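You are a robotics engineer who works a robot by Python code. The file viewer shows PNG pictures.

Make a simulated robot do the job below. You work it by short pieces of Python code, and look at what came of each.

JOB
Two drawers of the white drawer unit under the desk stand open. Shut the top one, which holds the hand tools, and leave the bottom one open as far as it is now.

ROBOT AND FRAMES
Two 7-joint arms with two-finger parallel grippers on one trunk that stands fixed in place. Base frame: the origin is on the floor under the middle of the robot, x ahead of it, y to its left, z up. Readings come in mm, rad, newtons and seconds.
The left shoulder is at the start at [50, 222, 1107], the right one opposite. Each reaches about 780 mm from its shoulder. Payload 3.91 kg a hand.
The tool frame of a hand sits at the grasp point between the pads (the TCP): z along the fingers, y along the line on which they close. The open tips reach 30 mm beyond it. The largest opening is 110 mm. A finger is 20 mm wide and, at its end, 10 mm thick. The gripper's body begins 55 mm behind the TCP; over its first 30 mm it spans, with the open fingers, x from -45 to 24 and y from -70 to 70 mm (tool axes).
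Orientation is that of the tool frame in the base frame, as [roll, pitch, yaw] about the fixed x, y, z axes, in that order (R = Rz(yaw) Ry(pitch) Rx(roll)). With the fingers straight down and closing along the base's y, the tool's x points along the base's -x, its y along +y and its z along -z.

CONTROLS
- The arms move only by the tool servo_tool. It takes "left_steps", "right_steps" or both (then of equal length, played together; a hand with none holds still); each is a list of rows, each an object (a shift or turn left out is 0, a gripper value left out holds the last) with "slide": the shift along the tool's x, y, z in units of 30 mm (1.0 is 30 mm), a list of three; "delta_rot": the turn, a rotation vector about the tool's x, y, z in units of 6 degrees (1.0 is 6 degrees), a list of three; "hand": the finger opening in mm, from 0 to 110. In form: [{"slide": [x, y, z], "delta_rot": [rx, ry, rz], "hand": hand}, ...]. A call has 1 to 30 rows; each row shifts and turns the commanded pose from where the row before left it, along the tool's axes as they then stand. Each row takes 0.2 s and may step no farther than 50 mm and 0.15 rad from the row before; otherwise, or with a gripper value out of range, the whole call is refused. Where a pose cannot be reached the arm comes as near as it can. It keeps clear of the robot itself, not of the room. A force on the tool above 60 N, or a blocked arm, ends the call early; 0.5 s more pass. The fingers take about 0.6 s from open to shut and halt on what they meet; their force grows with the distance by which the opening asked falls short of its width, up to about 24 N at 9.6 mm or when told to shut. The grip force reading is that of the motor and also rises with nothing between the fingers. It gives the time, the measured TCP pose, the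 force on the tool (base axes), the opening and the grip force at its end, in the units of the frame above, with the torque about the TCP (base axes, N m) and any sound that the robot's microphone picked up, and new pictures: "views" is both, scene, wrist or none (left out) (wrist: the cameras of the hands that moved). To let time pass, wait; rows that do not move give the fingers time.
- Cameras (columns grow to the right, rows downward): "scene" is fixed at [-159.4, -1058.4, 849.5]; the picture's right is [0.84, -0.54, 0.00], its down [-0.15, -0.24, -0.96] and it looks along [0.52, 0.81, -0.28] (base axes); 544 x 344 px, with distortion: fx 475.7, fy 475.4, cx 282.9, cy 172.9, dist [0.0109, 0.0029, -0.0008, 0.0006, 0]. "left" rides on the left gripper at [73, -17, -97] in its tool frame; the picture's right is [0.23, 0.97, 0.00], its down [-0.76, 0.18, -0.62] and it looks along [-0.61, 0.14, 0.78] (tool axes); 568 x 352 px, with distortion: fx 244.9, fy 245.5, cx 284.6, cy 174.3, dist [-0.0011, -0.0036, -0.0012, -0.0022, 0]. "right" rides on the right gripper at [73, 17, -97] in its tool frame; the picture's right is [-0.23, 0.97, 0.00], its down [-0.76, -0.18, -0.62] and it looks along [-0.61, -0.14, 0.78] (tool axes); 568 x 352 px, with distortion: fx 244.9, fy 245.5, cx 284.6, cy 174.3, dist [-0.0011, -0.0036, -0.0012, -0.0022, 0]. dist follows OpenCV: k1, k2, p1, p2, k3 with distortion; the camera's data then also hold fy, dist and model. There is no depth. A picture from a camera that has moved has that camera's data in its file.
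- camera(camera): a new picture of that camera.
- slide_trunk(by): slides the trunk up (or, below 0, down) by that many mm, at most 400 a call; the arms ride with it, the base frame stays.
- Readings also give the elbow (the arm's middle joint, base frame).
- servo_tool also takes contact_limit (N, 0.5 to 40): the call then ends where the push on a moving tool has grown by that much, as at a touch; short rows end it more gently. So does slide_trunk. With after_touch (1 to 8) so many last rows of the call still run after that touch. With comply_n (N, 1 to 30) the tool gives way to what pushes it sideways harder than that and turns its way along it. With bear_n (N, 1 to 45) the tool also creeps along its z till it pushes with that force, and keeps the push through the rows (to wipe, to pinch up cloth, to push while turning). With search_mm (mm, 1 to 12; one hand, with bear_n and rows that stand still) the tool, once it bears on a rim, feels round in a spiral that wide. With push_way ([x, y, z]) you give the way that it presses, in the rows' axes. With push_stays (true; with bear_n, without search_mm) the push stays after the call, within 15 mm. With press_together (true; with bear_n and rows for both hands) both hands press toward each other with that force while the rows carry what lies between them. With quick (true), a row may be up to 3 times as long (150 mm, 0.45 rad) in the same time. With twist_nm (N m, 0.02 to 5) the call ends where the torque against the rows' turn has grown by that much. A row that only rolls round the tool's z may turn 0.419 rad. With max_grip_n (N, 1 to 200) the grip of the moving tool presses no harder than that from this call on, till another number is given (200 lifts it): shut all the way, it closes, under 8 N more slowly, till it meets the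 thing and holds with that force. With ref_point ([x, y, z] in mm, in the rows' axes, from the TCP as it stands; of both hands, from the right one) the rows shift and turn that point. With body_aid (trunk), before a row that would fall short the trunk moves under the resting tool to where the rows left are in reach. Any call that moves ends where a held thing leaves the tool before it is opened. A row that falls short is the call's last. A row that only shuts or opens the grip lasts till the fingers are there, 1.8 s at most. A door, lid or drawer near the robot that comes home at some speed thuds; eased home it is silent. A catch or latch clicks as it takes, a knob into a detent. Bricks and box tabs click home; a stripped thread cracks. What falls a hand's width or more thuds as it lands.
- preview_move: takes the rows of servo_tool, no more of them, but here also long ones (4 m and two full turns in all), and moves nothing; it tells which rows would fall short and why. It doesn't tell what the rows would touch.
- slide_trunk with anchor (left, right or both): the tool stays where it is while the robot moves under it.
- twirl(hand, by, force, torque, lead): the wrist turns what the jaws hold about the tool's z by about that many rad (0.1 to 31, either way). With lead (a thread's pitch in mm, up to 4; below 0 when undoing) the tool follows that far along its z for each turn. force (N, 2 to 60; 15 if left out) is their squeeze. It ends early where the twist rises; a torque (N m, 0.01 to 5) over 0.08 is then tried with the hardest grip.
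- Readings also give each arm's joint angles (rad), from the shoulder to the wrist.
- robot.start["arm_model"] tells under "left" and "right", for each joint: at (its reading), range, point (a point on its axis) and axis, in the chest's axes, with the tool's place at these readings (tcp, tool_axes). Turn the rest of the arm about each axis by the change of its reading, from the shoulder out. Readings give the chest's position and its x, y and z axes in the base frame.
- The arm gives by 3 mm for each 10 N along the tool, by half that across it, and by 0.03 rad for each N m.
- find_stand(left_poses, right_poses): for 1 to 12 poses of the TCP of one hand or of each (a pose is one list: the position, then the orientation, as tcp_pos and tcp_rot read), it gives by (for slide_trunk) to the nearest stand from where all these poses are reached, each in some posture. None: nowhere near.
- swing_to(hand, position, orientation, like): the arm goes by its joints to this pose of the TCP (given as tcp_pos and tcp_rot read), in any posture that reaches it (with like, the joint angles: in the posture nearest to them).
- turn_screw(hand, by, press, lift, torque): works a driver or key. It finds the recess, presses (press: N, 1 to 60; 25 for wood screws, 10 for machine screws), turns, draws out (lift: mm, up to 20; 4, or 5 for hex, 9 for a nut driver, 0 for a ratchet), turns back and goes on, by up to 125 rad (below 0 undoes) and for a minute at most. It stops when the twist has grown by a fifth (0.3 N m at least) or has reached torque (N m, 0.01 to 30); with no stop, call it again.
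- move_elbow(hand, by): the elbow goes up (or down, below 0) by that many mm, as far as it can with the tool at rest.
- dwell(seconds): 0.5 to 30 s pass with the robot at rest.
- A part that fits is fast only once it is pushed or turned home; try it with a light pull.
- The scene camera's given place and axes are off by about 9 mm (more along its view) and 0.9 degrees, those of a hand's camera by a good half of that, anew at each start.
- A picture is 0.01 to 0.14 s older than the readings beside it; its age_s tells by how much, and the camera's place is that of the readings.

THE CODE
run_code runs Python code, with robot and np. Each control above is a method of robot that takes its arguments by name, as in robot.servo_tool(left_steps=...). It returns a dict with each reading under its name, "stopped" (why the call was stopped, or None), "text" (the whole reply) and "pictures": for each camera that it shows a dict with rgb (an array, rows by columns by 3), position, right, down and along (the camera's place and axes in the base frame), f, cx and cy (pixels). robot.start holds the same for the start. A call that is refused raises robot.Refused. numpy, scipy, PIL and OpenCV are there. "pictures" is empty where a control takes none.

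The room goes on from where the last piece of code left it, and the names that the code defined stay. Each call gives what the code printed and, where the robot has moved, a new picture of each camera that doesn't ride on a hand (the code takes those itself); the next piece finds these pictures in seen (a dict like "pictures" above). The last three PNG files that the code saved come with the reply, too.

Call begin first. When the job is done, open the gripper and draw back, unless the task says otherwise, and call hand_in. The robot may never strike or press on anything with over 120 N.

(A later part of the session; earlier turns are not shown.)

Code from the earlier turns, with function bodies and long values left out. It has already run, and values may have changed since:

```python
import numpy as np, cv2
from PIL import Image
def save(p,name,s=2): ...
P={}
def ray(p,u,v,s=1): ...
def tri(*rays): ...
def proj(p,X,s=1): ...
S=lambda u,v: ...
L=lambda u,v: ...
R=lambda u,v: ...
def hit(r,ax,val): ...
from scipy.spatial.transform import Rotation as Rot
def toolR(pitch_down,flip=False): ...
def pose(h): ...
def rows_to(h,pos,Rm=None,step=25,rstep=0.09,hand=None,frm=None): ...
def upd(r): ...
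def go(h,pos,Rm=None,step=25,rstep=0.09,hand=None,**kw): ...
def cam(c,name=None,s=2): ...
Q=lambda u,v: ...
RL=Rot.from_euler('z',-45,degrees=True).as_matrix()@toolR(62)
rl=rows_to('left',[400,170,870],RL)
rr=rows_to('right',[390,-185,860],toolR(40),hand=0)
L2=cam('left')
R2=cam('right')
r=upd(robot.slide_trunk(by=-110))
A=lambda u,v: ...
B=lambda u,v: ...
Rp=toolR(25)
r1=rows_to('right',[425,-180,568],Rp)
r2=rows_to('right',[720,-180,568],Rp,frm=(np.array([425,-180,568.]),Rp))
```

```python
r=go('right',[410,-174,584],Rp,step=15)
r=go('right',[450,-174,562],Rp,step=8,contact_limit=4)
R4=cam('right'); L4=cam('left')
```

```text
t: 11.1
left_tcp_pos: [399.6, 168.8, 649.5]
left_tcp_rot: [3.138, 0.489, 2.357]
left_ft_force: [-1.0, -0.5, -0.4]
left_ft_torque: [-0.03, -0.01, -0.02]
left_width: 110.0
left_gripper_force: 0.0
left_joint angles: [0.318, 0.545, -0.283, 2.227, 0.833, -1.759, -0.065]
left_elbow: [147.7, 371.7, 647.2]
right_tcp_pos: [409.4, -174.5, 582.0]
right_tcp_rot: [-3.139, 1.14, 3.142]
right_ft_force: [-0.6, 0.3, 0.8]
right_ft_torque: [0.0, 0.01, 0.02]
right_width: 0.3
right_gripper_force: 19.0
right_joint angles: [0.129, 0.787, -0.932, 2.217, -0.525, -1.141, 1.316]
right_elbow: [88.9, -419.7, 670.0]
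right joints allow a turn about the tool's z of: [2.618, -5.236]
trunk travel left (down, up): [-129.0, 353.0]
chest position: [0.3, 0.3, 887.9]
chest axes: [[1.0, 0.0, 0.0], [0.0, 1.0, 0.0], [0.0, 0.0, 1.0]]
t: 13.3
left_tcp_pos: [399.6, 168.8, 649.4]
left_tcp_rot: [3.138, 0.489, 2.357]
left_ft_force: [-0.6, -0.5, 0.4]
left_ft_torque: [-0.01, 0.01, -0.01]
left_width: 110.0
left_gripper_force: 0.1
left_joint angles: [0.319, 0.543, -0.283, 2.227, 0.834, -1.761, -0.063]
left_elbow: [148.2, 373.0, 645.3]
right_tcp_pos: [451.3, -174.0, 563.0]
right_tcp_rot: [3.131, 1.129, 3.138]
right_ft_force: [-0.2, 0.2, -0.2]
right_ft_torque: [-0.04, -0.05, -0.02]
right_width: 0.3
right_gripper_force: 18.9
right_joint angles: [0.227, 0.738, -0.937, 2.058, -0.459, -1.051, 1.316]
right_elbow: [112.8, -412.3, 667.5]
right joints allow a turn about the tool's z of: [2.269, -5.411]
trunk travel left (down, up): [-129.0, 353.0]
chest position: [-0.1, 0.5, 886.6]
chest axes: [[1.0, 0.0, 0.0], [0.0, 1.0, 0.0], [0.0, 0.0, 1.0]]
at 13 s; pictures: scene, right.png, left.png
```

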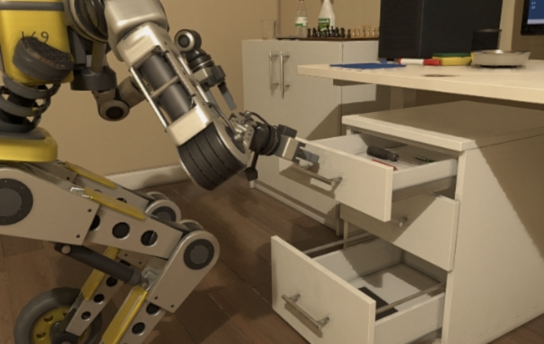

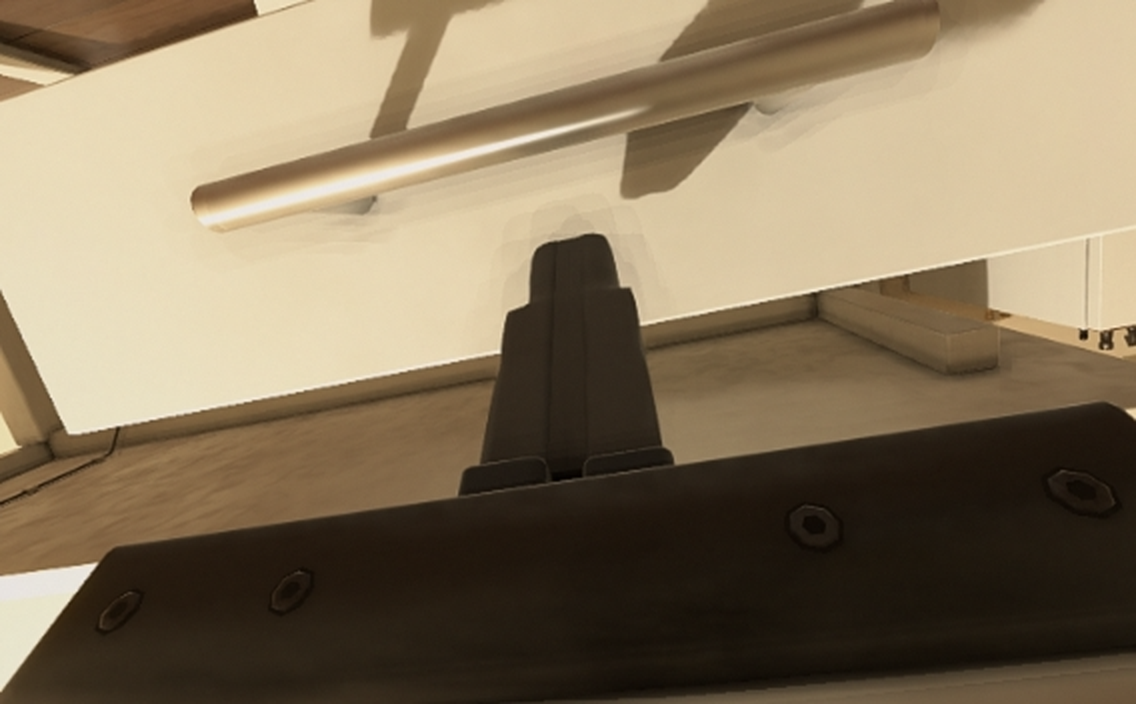

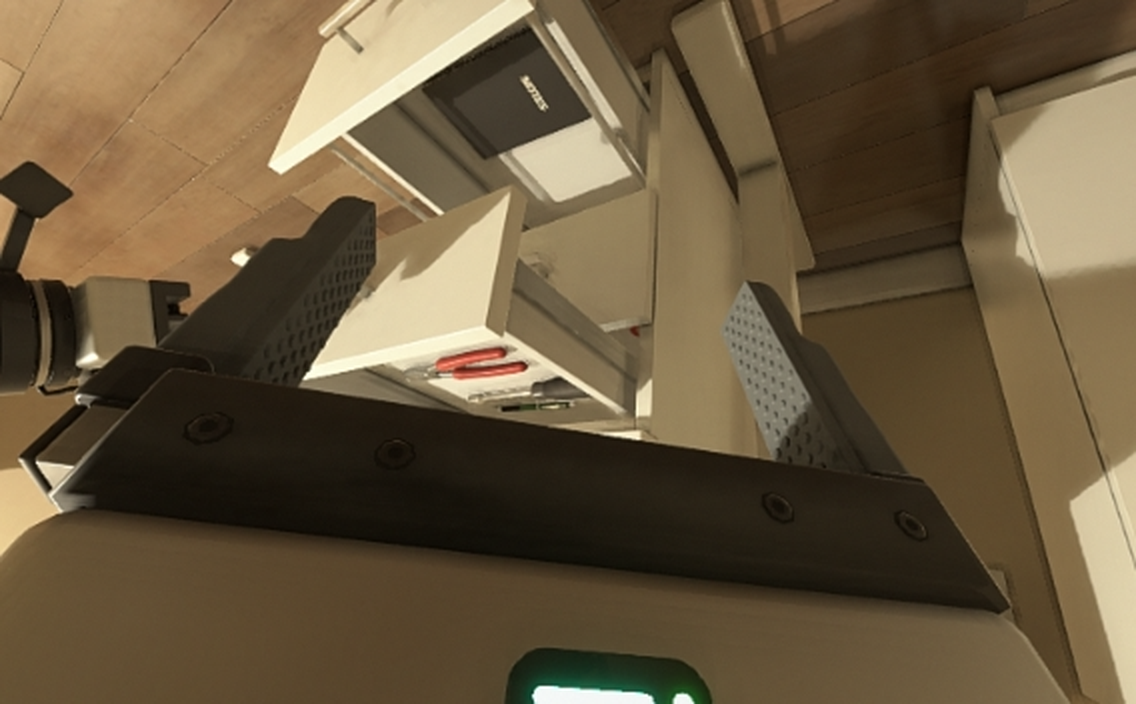

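```python
r=go('right',[462,-174,556],Rp,step=4,contact_limit=5)
r=go('right',[535,-174,556],Rp,step=4,contact_limit=15)
R5=cam('right'); L5=cam('left')
```

```text
t: 14.4
left_tcp_pos: [399.6, 168.8, 649.3]
left_tcp_rot: [3.138, 0.489, 2.357]
left_ft_force: [-0.2, 0.2, 0.1]
left_ft_torque: [0.0, -0.04, 0.01]
left_width: 110.0
left_gripper_force: 0.0
left_joint angles: [0.319, 0.545, -0.283, 2.227, 0.834, -1.761, -0.063]
left_elbow: [148.2, 373.0, 645.3]
right_tcp_pos: [460.8, -172.6, 555.9]
right_tcp_rot: [-3.136, 1.137, 3.14]
right_ft_force: [0.7, 0.6, -0.2]
right_ft_torque: [-0.03, -0.03, -0.01]
right_width: 0.3
right_gripper_force: 18.9
right_joint angles: [0.241, 0.709, -0.935, 2.004, -0.473, -1.03, 1.321]
right_elbow: [118.3, -403.1, 661.4]
right joints allow a turn about the tool's z of: [2.094, -5.411]
trunk travel left (down, up): [-129.0, 353.0]
chest position: [-0.1, 0.5, 886.6]
chest axes: [[1.0, 0.0, 0.0], [0.0, 1.0, 0.0], [0.0, 0.0, 1.0]]
t: 18.6
left_tcp_pos: [399.5, 168.8, 649.3]
left_tcp_rot: [3.138, 0.489, 2.357]
left_ft_force: [-0.2, -0.1, -0.7]
left_ft_torque: [0.02, 0.0, 0.02]
left_width: 110.0
left_gripper_force: 0.0
left_joint angles: [0.318, 0.545, -0.283, 2.227, 0.834, -1.761, -0.063]
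left_elbow: [148.2, 373.0, 645.3]
right_tcp_pos: [533.9, -174.9, 556.3]
right_tcp_rot: [-3.14, 1.136, -3.141]
right_ft_force: [-3.0, 1.1, -0.2]
right_ft_torque: [-0.03, 0.0, 0.06]
right_width: 0.3
right_gripper_force: 19.3
right_joint angles: [0.417, 0.623, -0.93, 1.768, -0.34, -0.915, 1.257]
right_elbow: [164.9, -382.8, 663.2]
right joints allow a turn about the tool's z of: [1.92, -5.411]
trunk travel left (down, up): [-129.0, 353.0]
chest position: [-0.2, 0.5, 886.8]
chest axes: [[1.0, 0.0, 0.0001], [0.0, 1.0, -0.0001], [-0.0001, 0.0001, 1.0]]
at 19 s; pictures: scene, right.png, left.png
```

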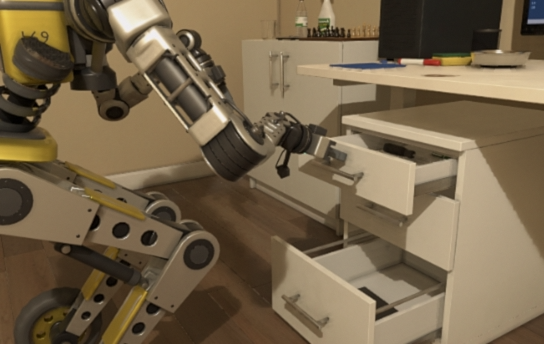

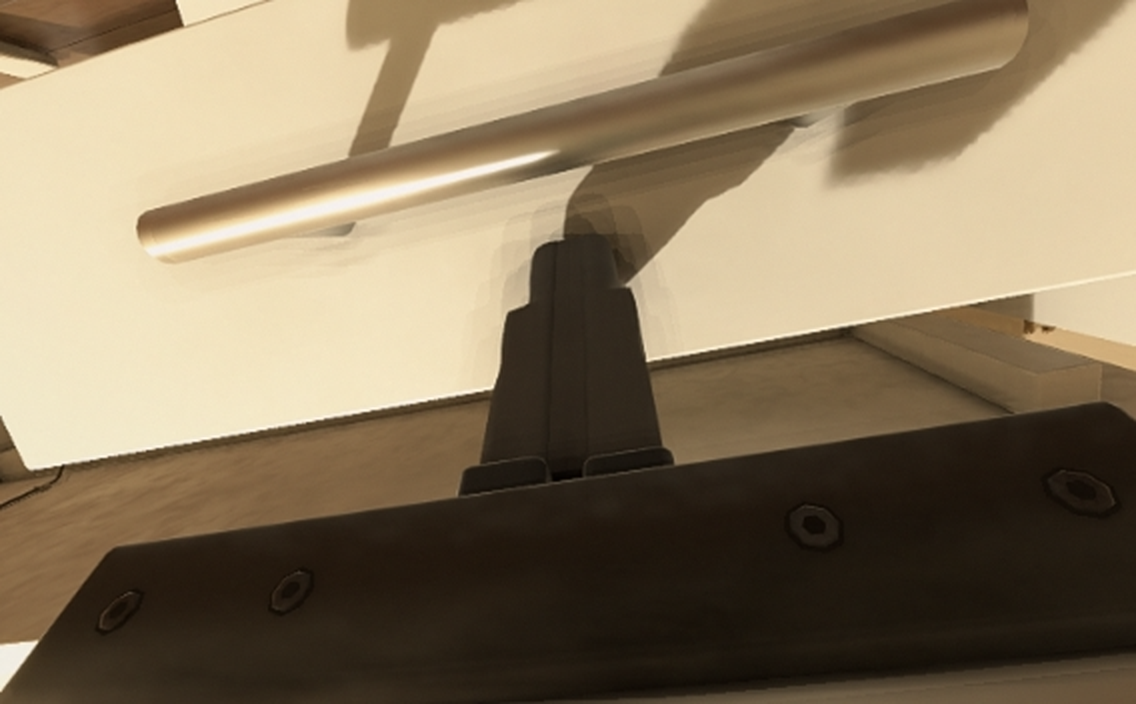

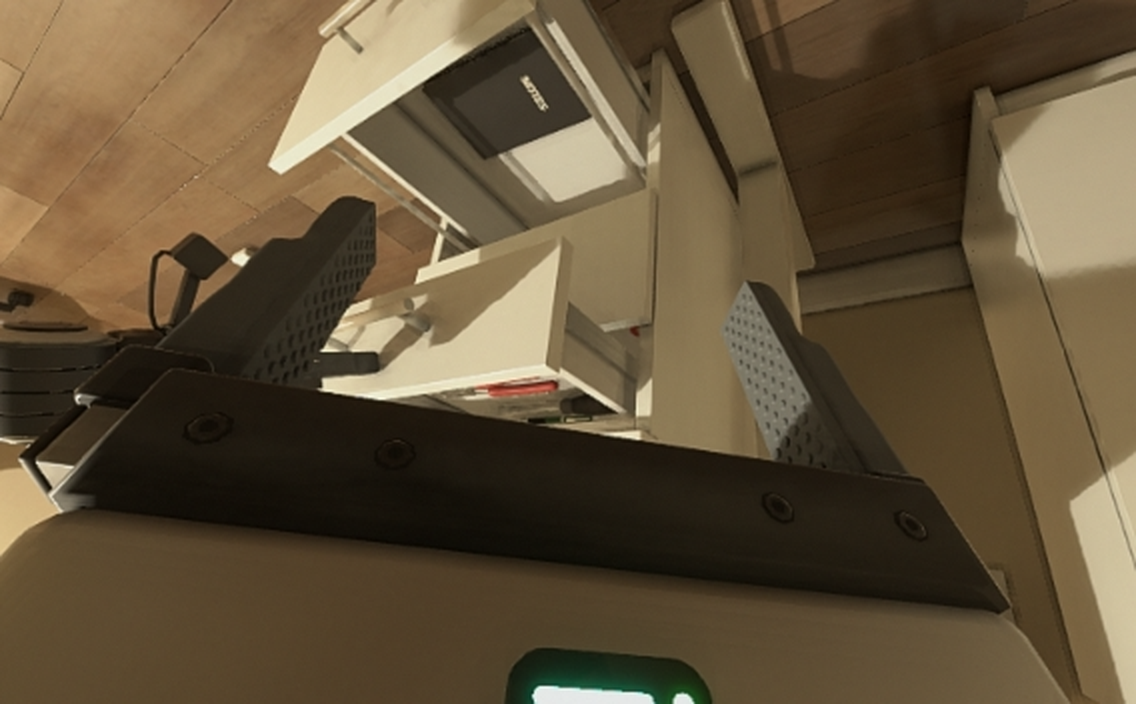

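```python
r=go('right',[650,-174,556],Rp,step=4.2,contact_limit=12)
R6=cam('right'); L6=cam('left'); S6=cam('scene')
```

```text
t: 24.5
left_tcp_pos: [399.3, 168.9, 649.6]
left_tcp_rot: [3.138, 0.489, 2.357]
left_ft_force: [0.6, -0.7, 0.0]
left_ft_torque: [-0.02, 0.02, -0.01]
left_width: 110.0
left_gripper_force: 0.1
left_joint angles: [0.318, 0.545, -0.283, 2.229, 0.834, -1.761, -0.063]
left_elbow: [149.7, 371.0, 648.3]
right_tcp_pos: [651.9, -176.0, 553.9]
right_tcp_rot: [3.141, 1.137, -3.141]
right_ft_force: [-2.4, -1.1, 0.1]
right_ft_torque: [-0.02, -0.02, -0.03]
right_width: 0.3
right_gripper_force: 18.6
right_joint angles: [0.696, 0.415, -0.949, 1.239, -0.218, -0.67, 1.176]
right_elbow: [238.2, -328.0, 680.5]
right joints allow a turn about the tool's z of: [2.793, -5.411]
trunk travel left (down, up): [-129.0, 353.0]
chest position: [-0.2, 0.5, 886.9]
chest axes: [[1.0, 0.0, 0.0002], [0.0, 1.0, -0.0001], [-0.0002, 0.0001, 1.0]]
at 25 s; pictures: scene, right.png, left.png, scene.png
```

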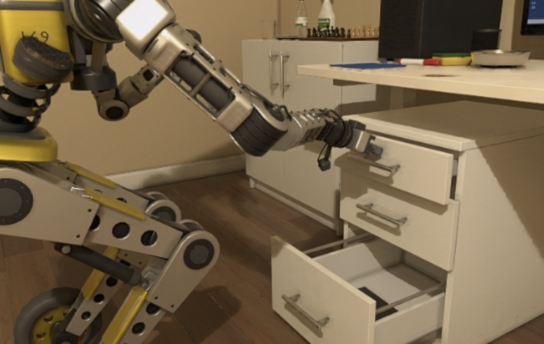

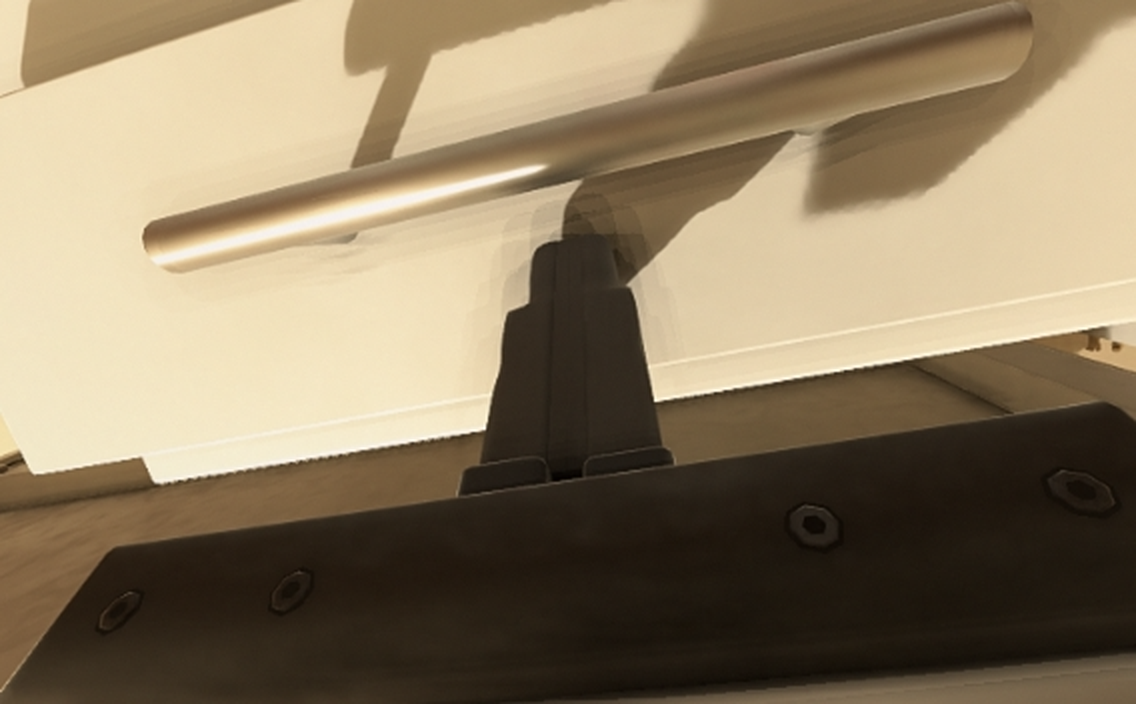

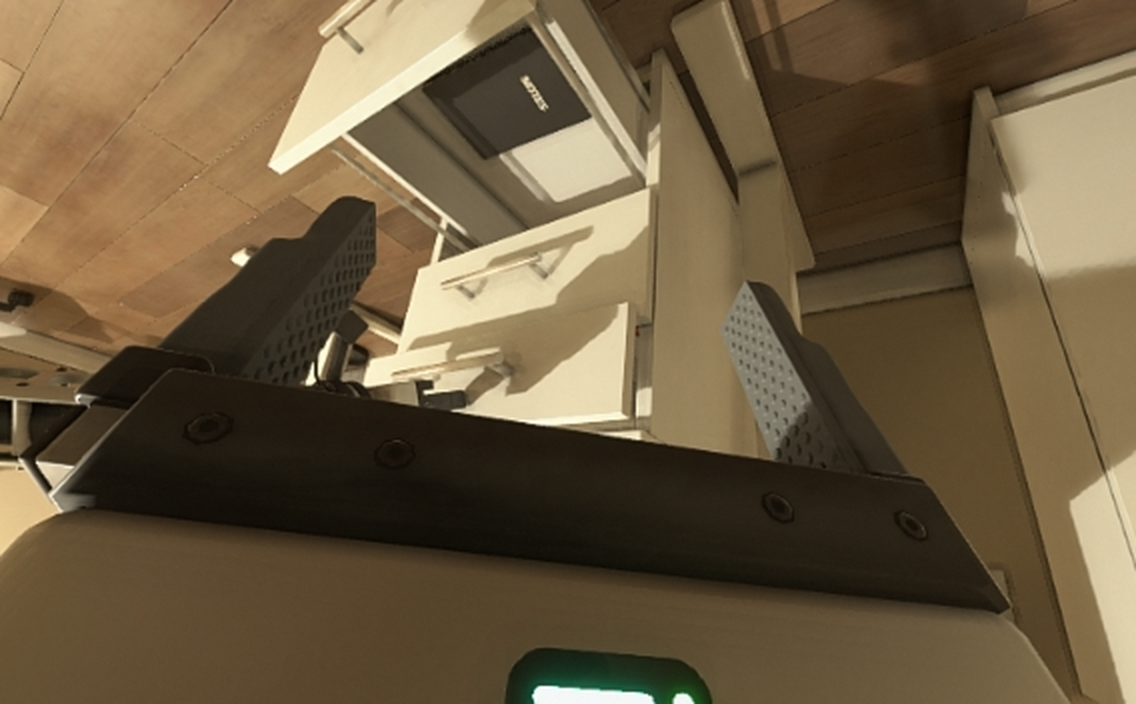

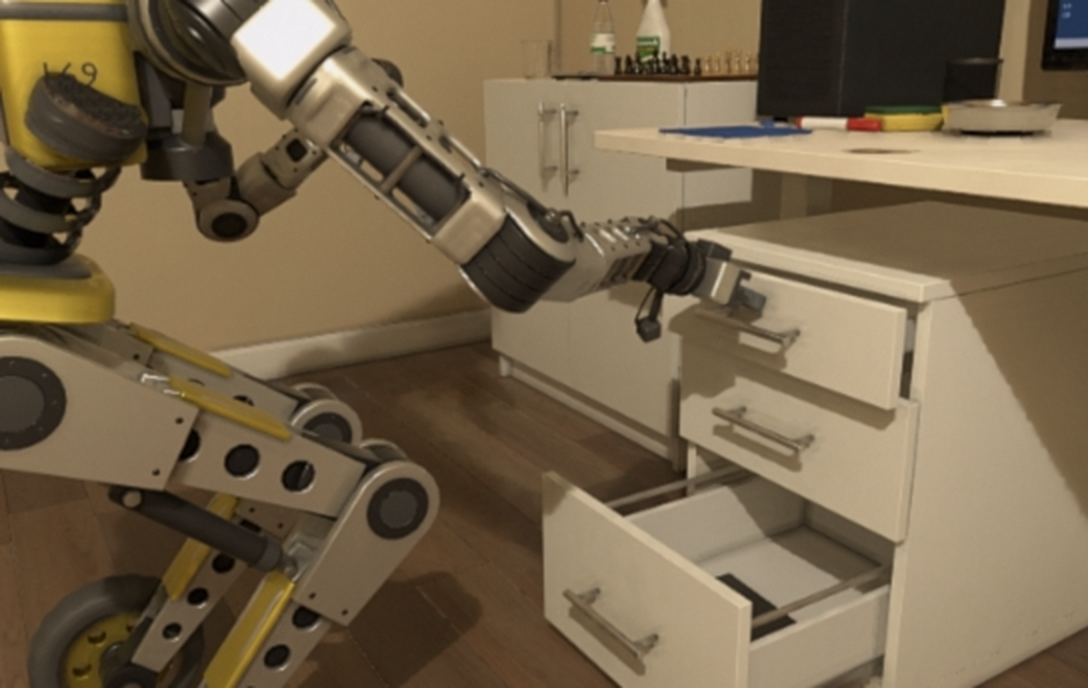

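```python
r=go('right',[702,-175,555],Rp,step=2,contact_limit=9)
r=upd(robot.dwell(seconds=0.6)); print(r['right_tcp_pos'],r['right_ft_force'])
R7=cam('right'); L7=cam('left'); S7=cam('scene',s=3)
```

```text
t: 29.6
left_tcp_pos: [399.4, 168.8, 649.5]
left_tcp_rot: [3.138, 0.489, 2.357]
left_ft_force: [-0.6, 0.3, -0.2]
left_ft_torque: [-0.01, 0.02, 0.0]
left_width: 110.0
left_gripper_force: 0.0
left_joint angles: [0.318, 0.545, -0.283, 2.229, 0.834, -1.761, -0.063]
left_elbow: [149.7, 371.0, 648.3]
right_tcp_pos: [689.7, -173.7, 555.4]
right_tcp_rot: [-3.139, 1.133, -3.138]
right_ft_force: [-0.3, 0.6, -0.6]
right_ft_torque: [0.0, -0.02, 0.0]
right_width: 0.3
right_gripper_force: 19.2
right_joint angles: [0.794, 0.321, -0.949, 1.009, -0.18, -0.562, 1.133]
right_elbow: [263.7, -300.4, 692.2]
right joints allow a turn about the tool's z of: [3.316, -5.411]
trunk travel left (down, up): [-129.0, 354.0]
chest position: [-0.1, 0.5, 886.9]
chest axes: [[1.0, 0.0, 0.0], [0.0, 1.0, 0.0], [0.0, 0.0, 1.0]]
heard: click
stopped in row 23 (right hand): the force on the tool changed by as much as was asked; the commanded pose now lies on the row's line, as far along as the tool got
[689.7, -173.5, 555.5] [-0.4, -0.5, 0.3]
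at 30 s; pictures: scene, right.png, left.png, scene.png
```

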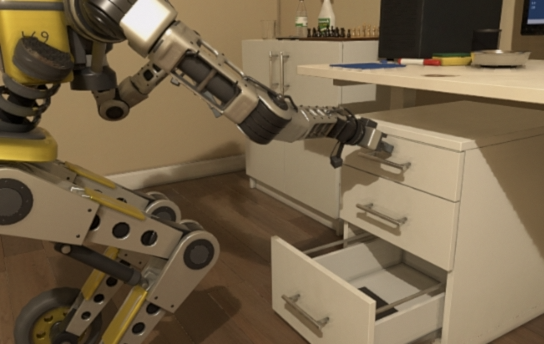

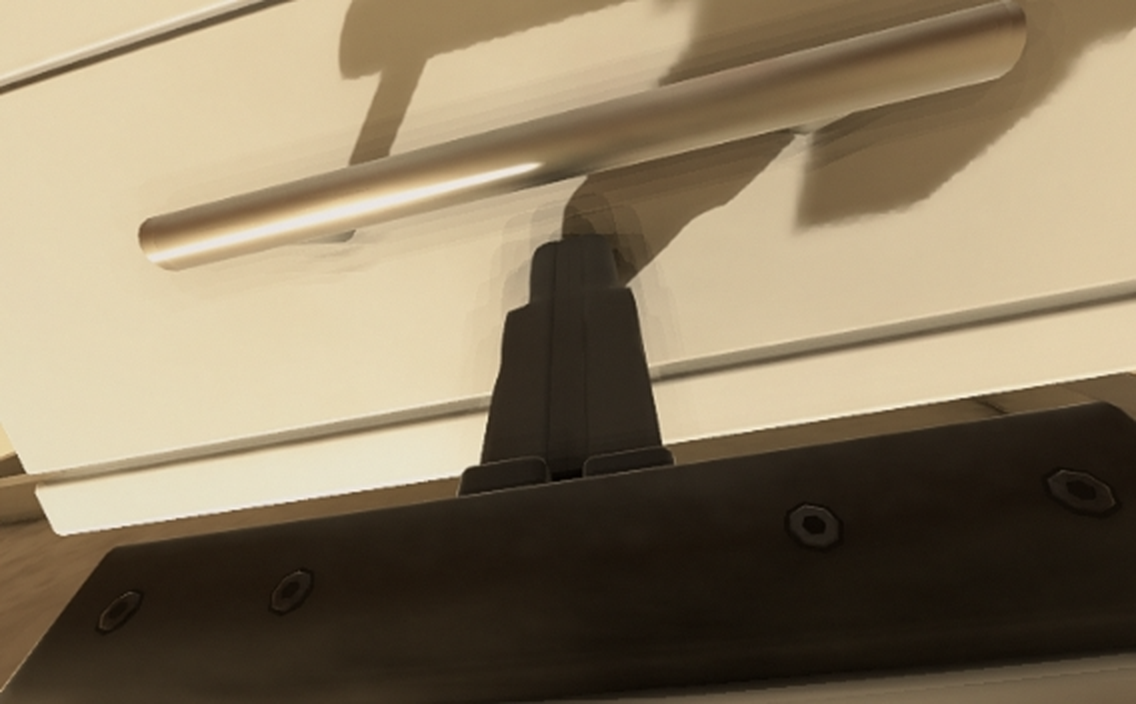

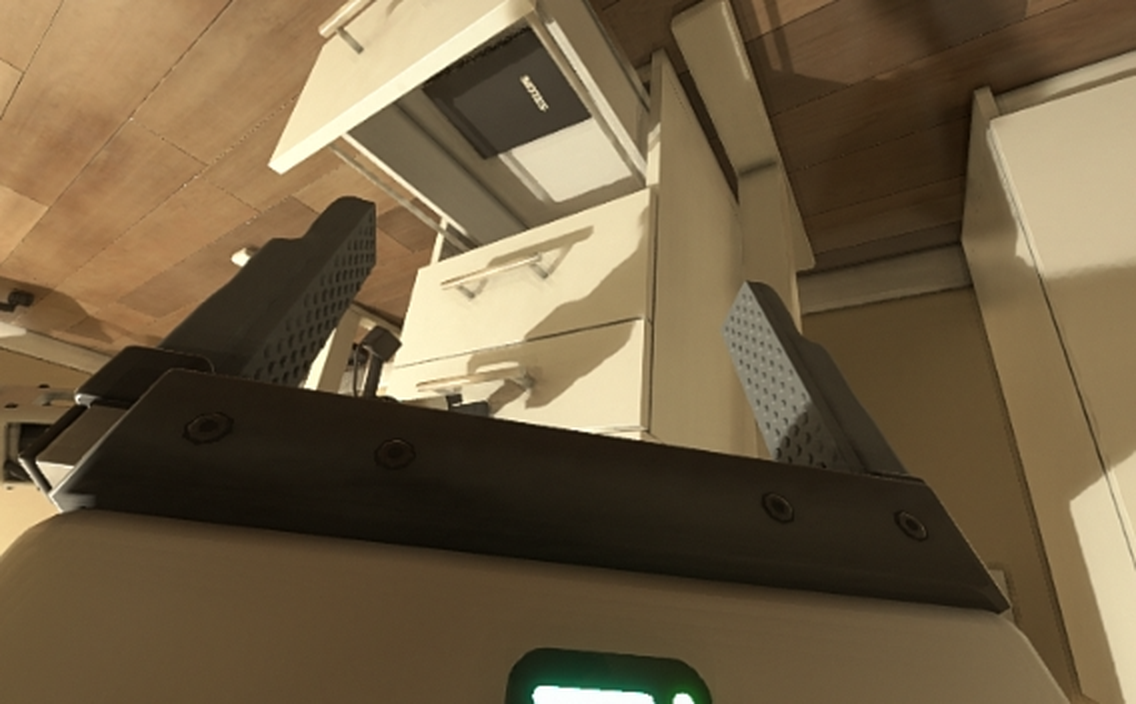

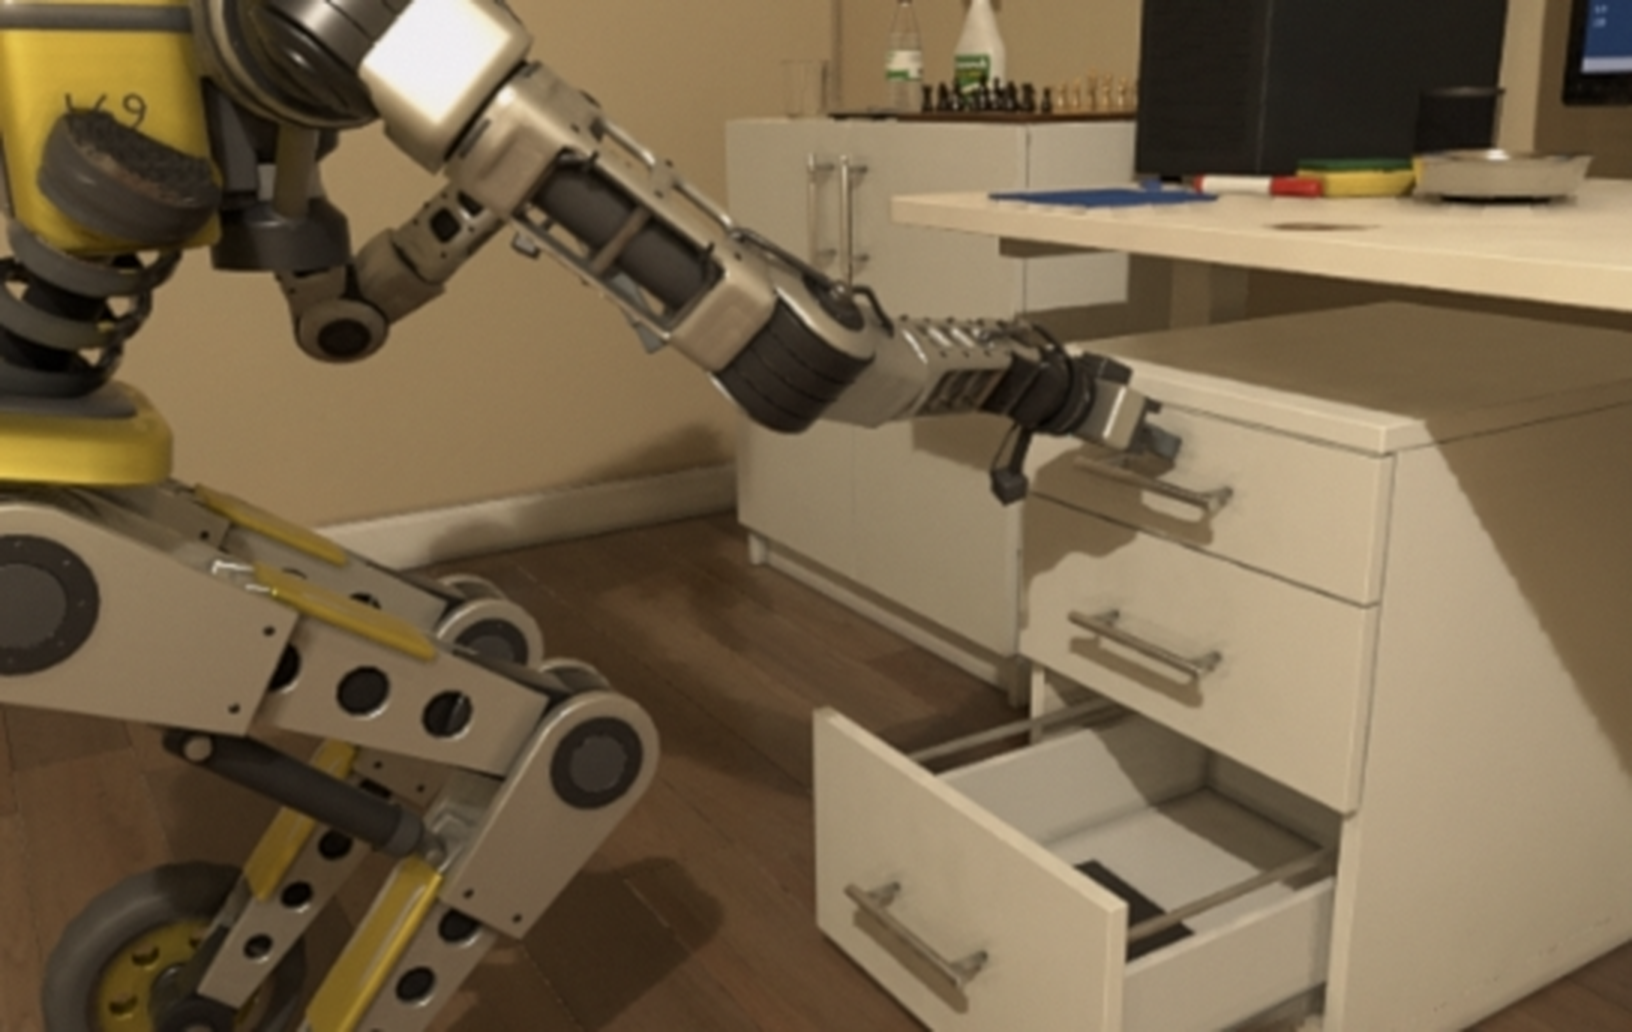

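```python
r=go('right',[640,-175,572],Rp,step=10)
r=go('right',[430,-185,630],toolR(35),step=18)
r=upd(robot.servo_tool(right_steps=[{'hand':110}]*3))
r=upd(robot.dwell(seconds=3)); print(r['text'])
R8=cam('right'); L8=cam('left'); S8=robot.camera(camera='scene')['pictures']['scene']
a=np.asarray(P['scene']['rgb'])[100:344,250:490]; b=np.asarray(S8['rgb'])[100:344,250:490]
Image.fromarray(np.hstack([a,b]).astype(np.uint8)).resize((480*3,244*3),Image.LANCZOS).save('cmp.png')
g=lambda p,s:cv2.cvtColor(np.asarray(p['rgb']).astype(np.uint8),cv2.COLOR_RGB2GRAY)[s].astype(np.float32)
s=(slice(280,344),slice(262,385))
print('bottom drawer shift px',cv2.phaseCorrelate(g(P['scene'],s),g(S8,s)))
```

```text
t: 31.7
left_tcp_pos: [399.4, 168.8, 649.5]
left_tcp_rot: [3.138, 0.489, 2.357]
left_ft_force: [-0.5, -0.7, -0.6]
left_ft_torque: [0.05, -0.01, -0.03]
left_width: 110.0
left_gripper_force: 0.0
left_joint angles: [0.318, 0.545, -0.283, 2.229, 0.834, -1.761, -0.063]
left_elbow: [149.7, 371.0, 648.3]
right_tcp_pos: [638.7, -174.2, 572.5]
right_tcp_rot: [-3.139, 1.133, -3.138]
right_ft_force: [-0.3, 0.1, 0.2]
right_ft_torque: [0.01, 0.03, 0.01]
right_width: 0.3
right_gripper_force: 18.9
right_joint angles: [0.675, 0.459, -0.925, 1.363, -0.168, -0.742, 1.119]
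right_elbow: [231.3, -340.1, 681.1]
right joints allow a turn about the tool's z of: [1.745, -5.411]
trunk travel left (down, up): [-129.0, 354.0]
chest position: [-0.1, 0.5, 886.9]
chest axes: [[1.0, 0.0, 0.0], [0.0, 1.0, 0.0], [0.0, 0.0, 1.0]]
t: 34.8
left_tcp_pos: [399.4, 168.8, 649.3]
left_tcp_rot: [3.138, 0.489, 2.357]
left_ft_force: [-0.6, -0.6, -0.6]
left_ft_torque: [0.03, 0.03, 0.03]
left_width: 110.0
left_gripper_force: 0.1
left_joint angles: [0.318, 0.545, -0.283, 2.229, 0.834, -1.759, -0.063]
left_elbow: [145.3, 371.4, 647.3]
right_tcp_pos: [429.6, -187.2, 630.2]
right_tcp_rot: [3.138, 0.955, 3.136]
right_ft_force: [-0.8, 0.1, 0.5]
right_ft_torque: [-0.03, 0.02, -0.01]
right_width: 0.3
right_gripper_force: 18.8
right_joint angles: [0.4, 0.869, -0.908, 2.32, -0.016, -1.328, 1.168]
right_elbow: [143.0, -437.9, 703.2]
right joints allow a turn about the tool's z of: [2.618, -5.236]
trunk travel left (down, up): [-129.0, 354.0]
chest position: [-0.1, 0.5, 887.1]
chest axes: [[1.0, 0.0, 0.0], [0.0, 1.0, 0.0], [0.0, 0.0, 1.0]]
t: 39.1
left_tcp_pos: [399.4, 168.8, 649.5]
left_tcp_rot: [3.138, 0.489, 2.357]
left_ft_force: [1.1, 0.5, 0.1]
left_mean force: [-0.13, -0.11, -0.05]
left_ft_torque: [0.0, -0.01, -0.01]
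left_width: 110.0
left_gripper_force: 0.1
left_joint angles: [0.318, 0.545, -0.283, 2.229, 0.834, -1.759, -0.063]
left_elbow: [146.5, 374.4, 649.6]
right_tcp_pos: [429.8, -187.3, 630.3]
right_tcp_rot: [3.138, 0.955, 3.136]
right_ft_force: [-0.3, 0.1, -0.7]
right_mean force: [-0.05, -0.05, 0.14]
right_ft_torque: [0.0, -0.03, 0.01]
right_width: 109.9
right_gripper_force: 0.0
right_joint angles: [0.4, 0.869, -0.906, 2.318, -0.016, -1.328, 1.168]
right_elbow: [143.0, -437.9, 703.2]
trunk travel left (down, up): [-129.0, 354.0]
chest position: [-0.1, 0.5, 887.1]
chest axes: [[1.0, 0.0, 0.0], [0.0, 1.0, 0.0], [0.0, 0.0, 1.0]]
bottom drawer shift px ((0.541766579882335, 0.019156328100738307), 0.8878252445459366)
at 39 s; pictures: scene, right.png, left.png, cmp.png
```

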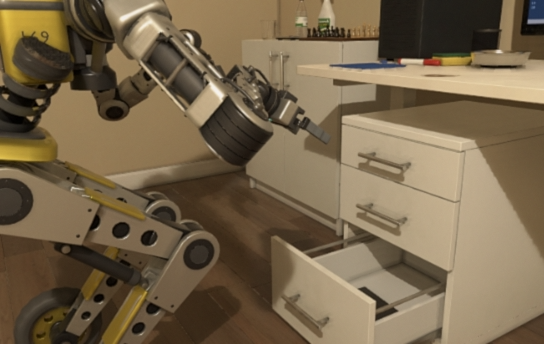

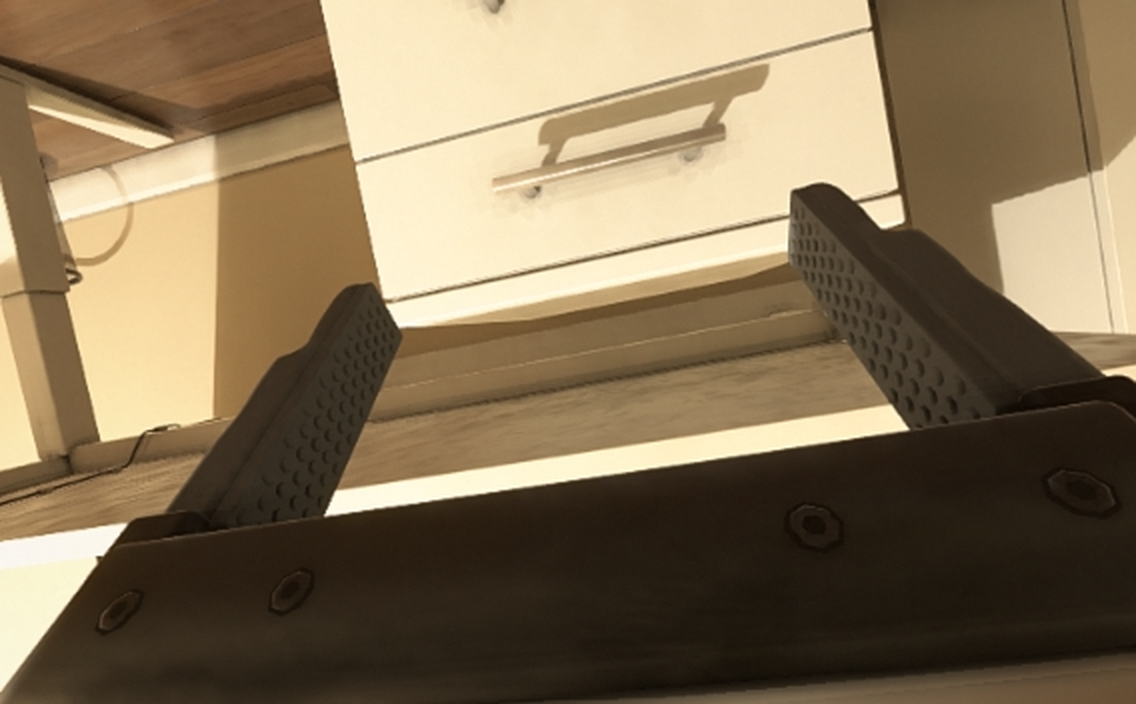

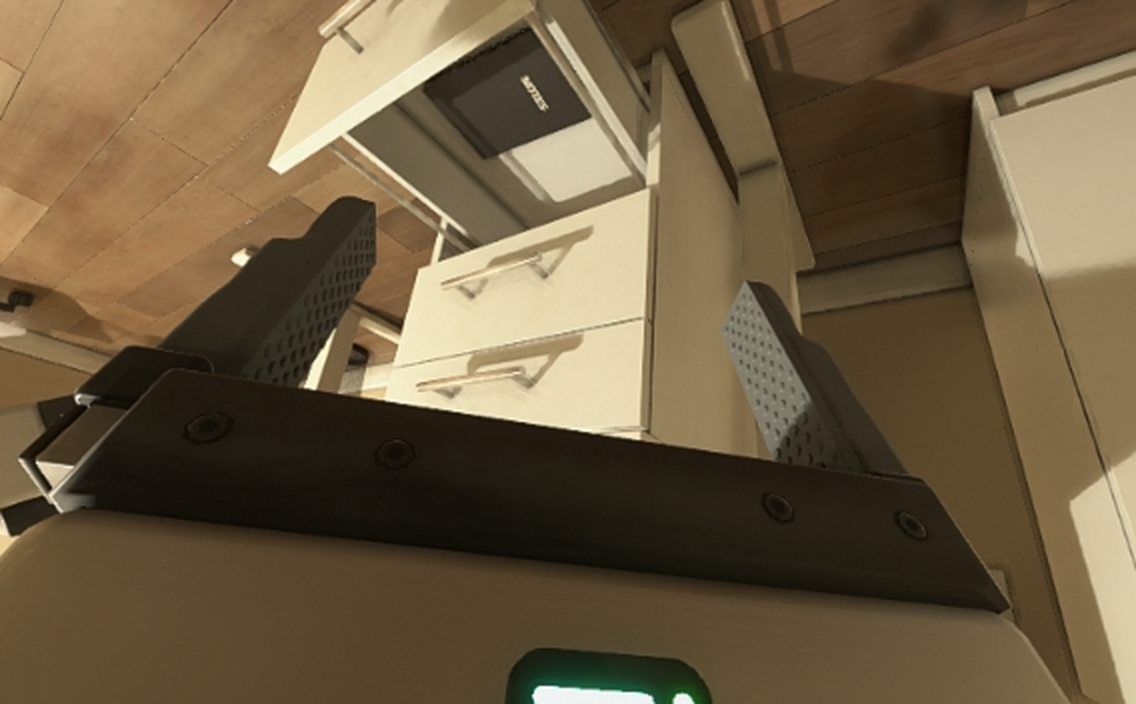

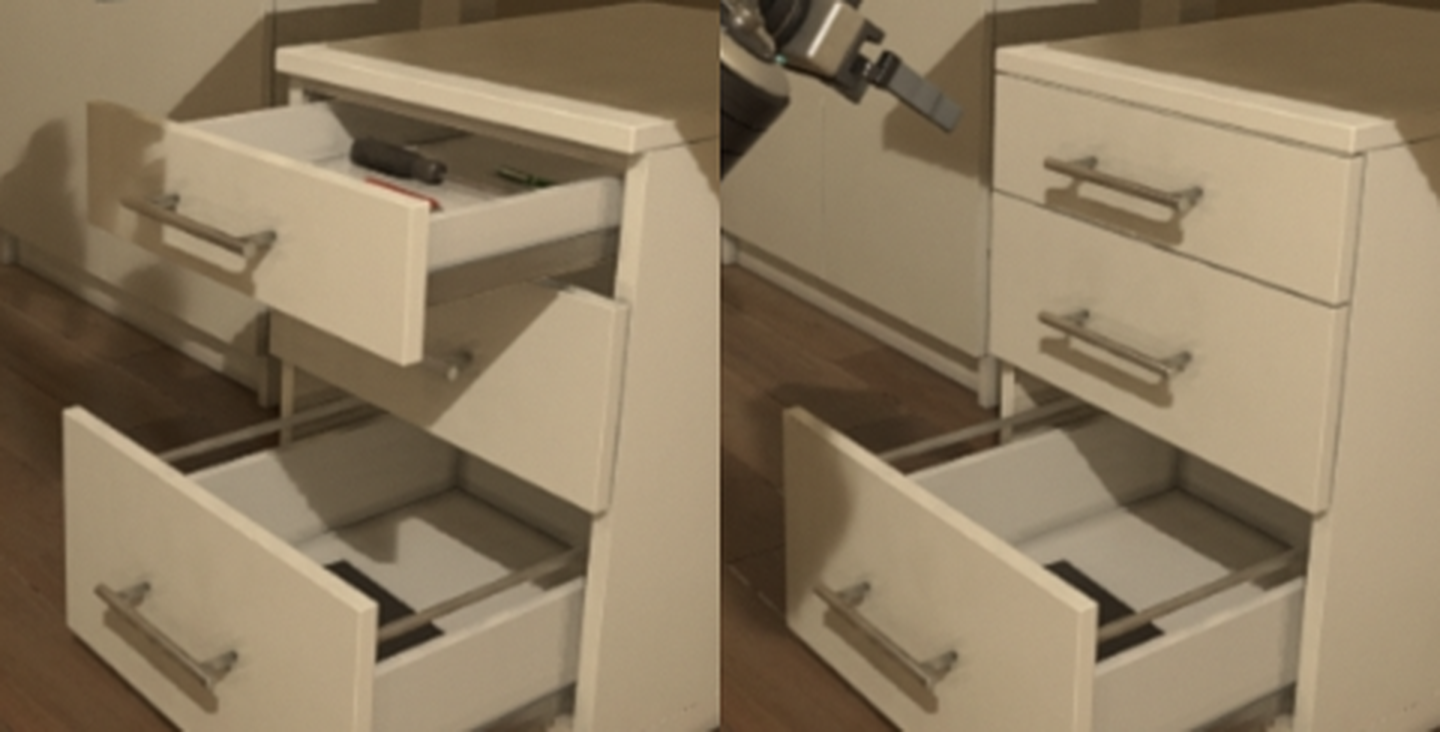

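Request:
hand_in()

```text
Handed in.
```

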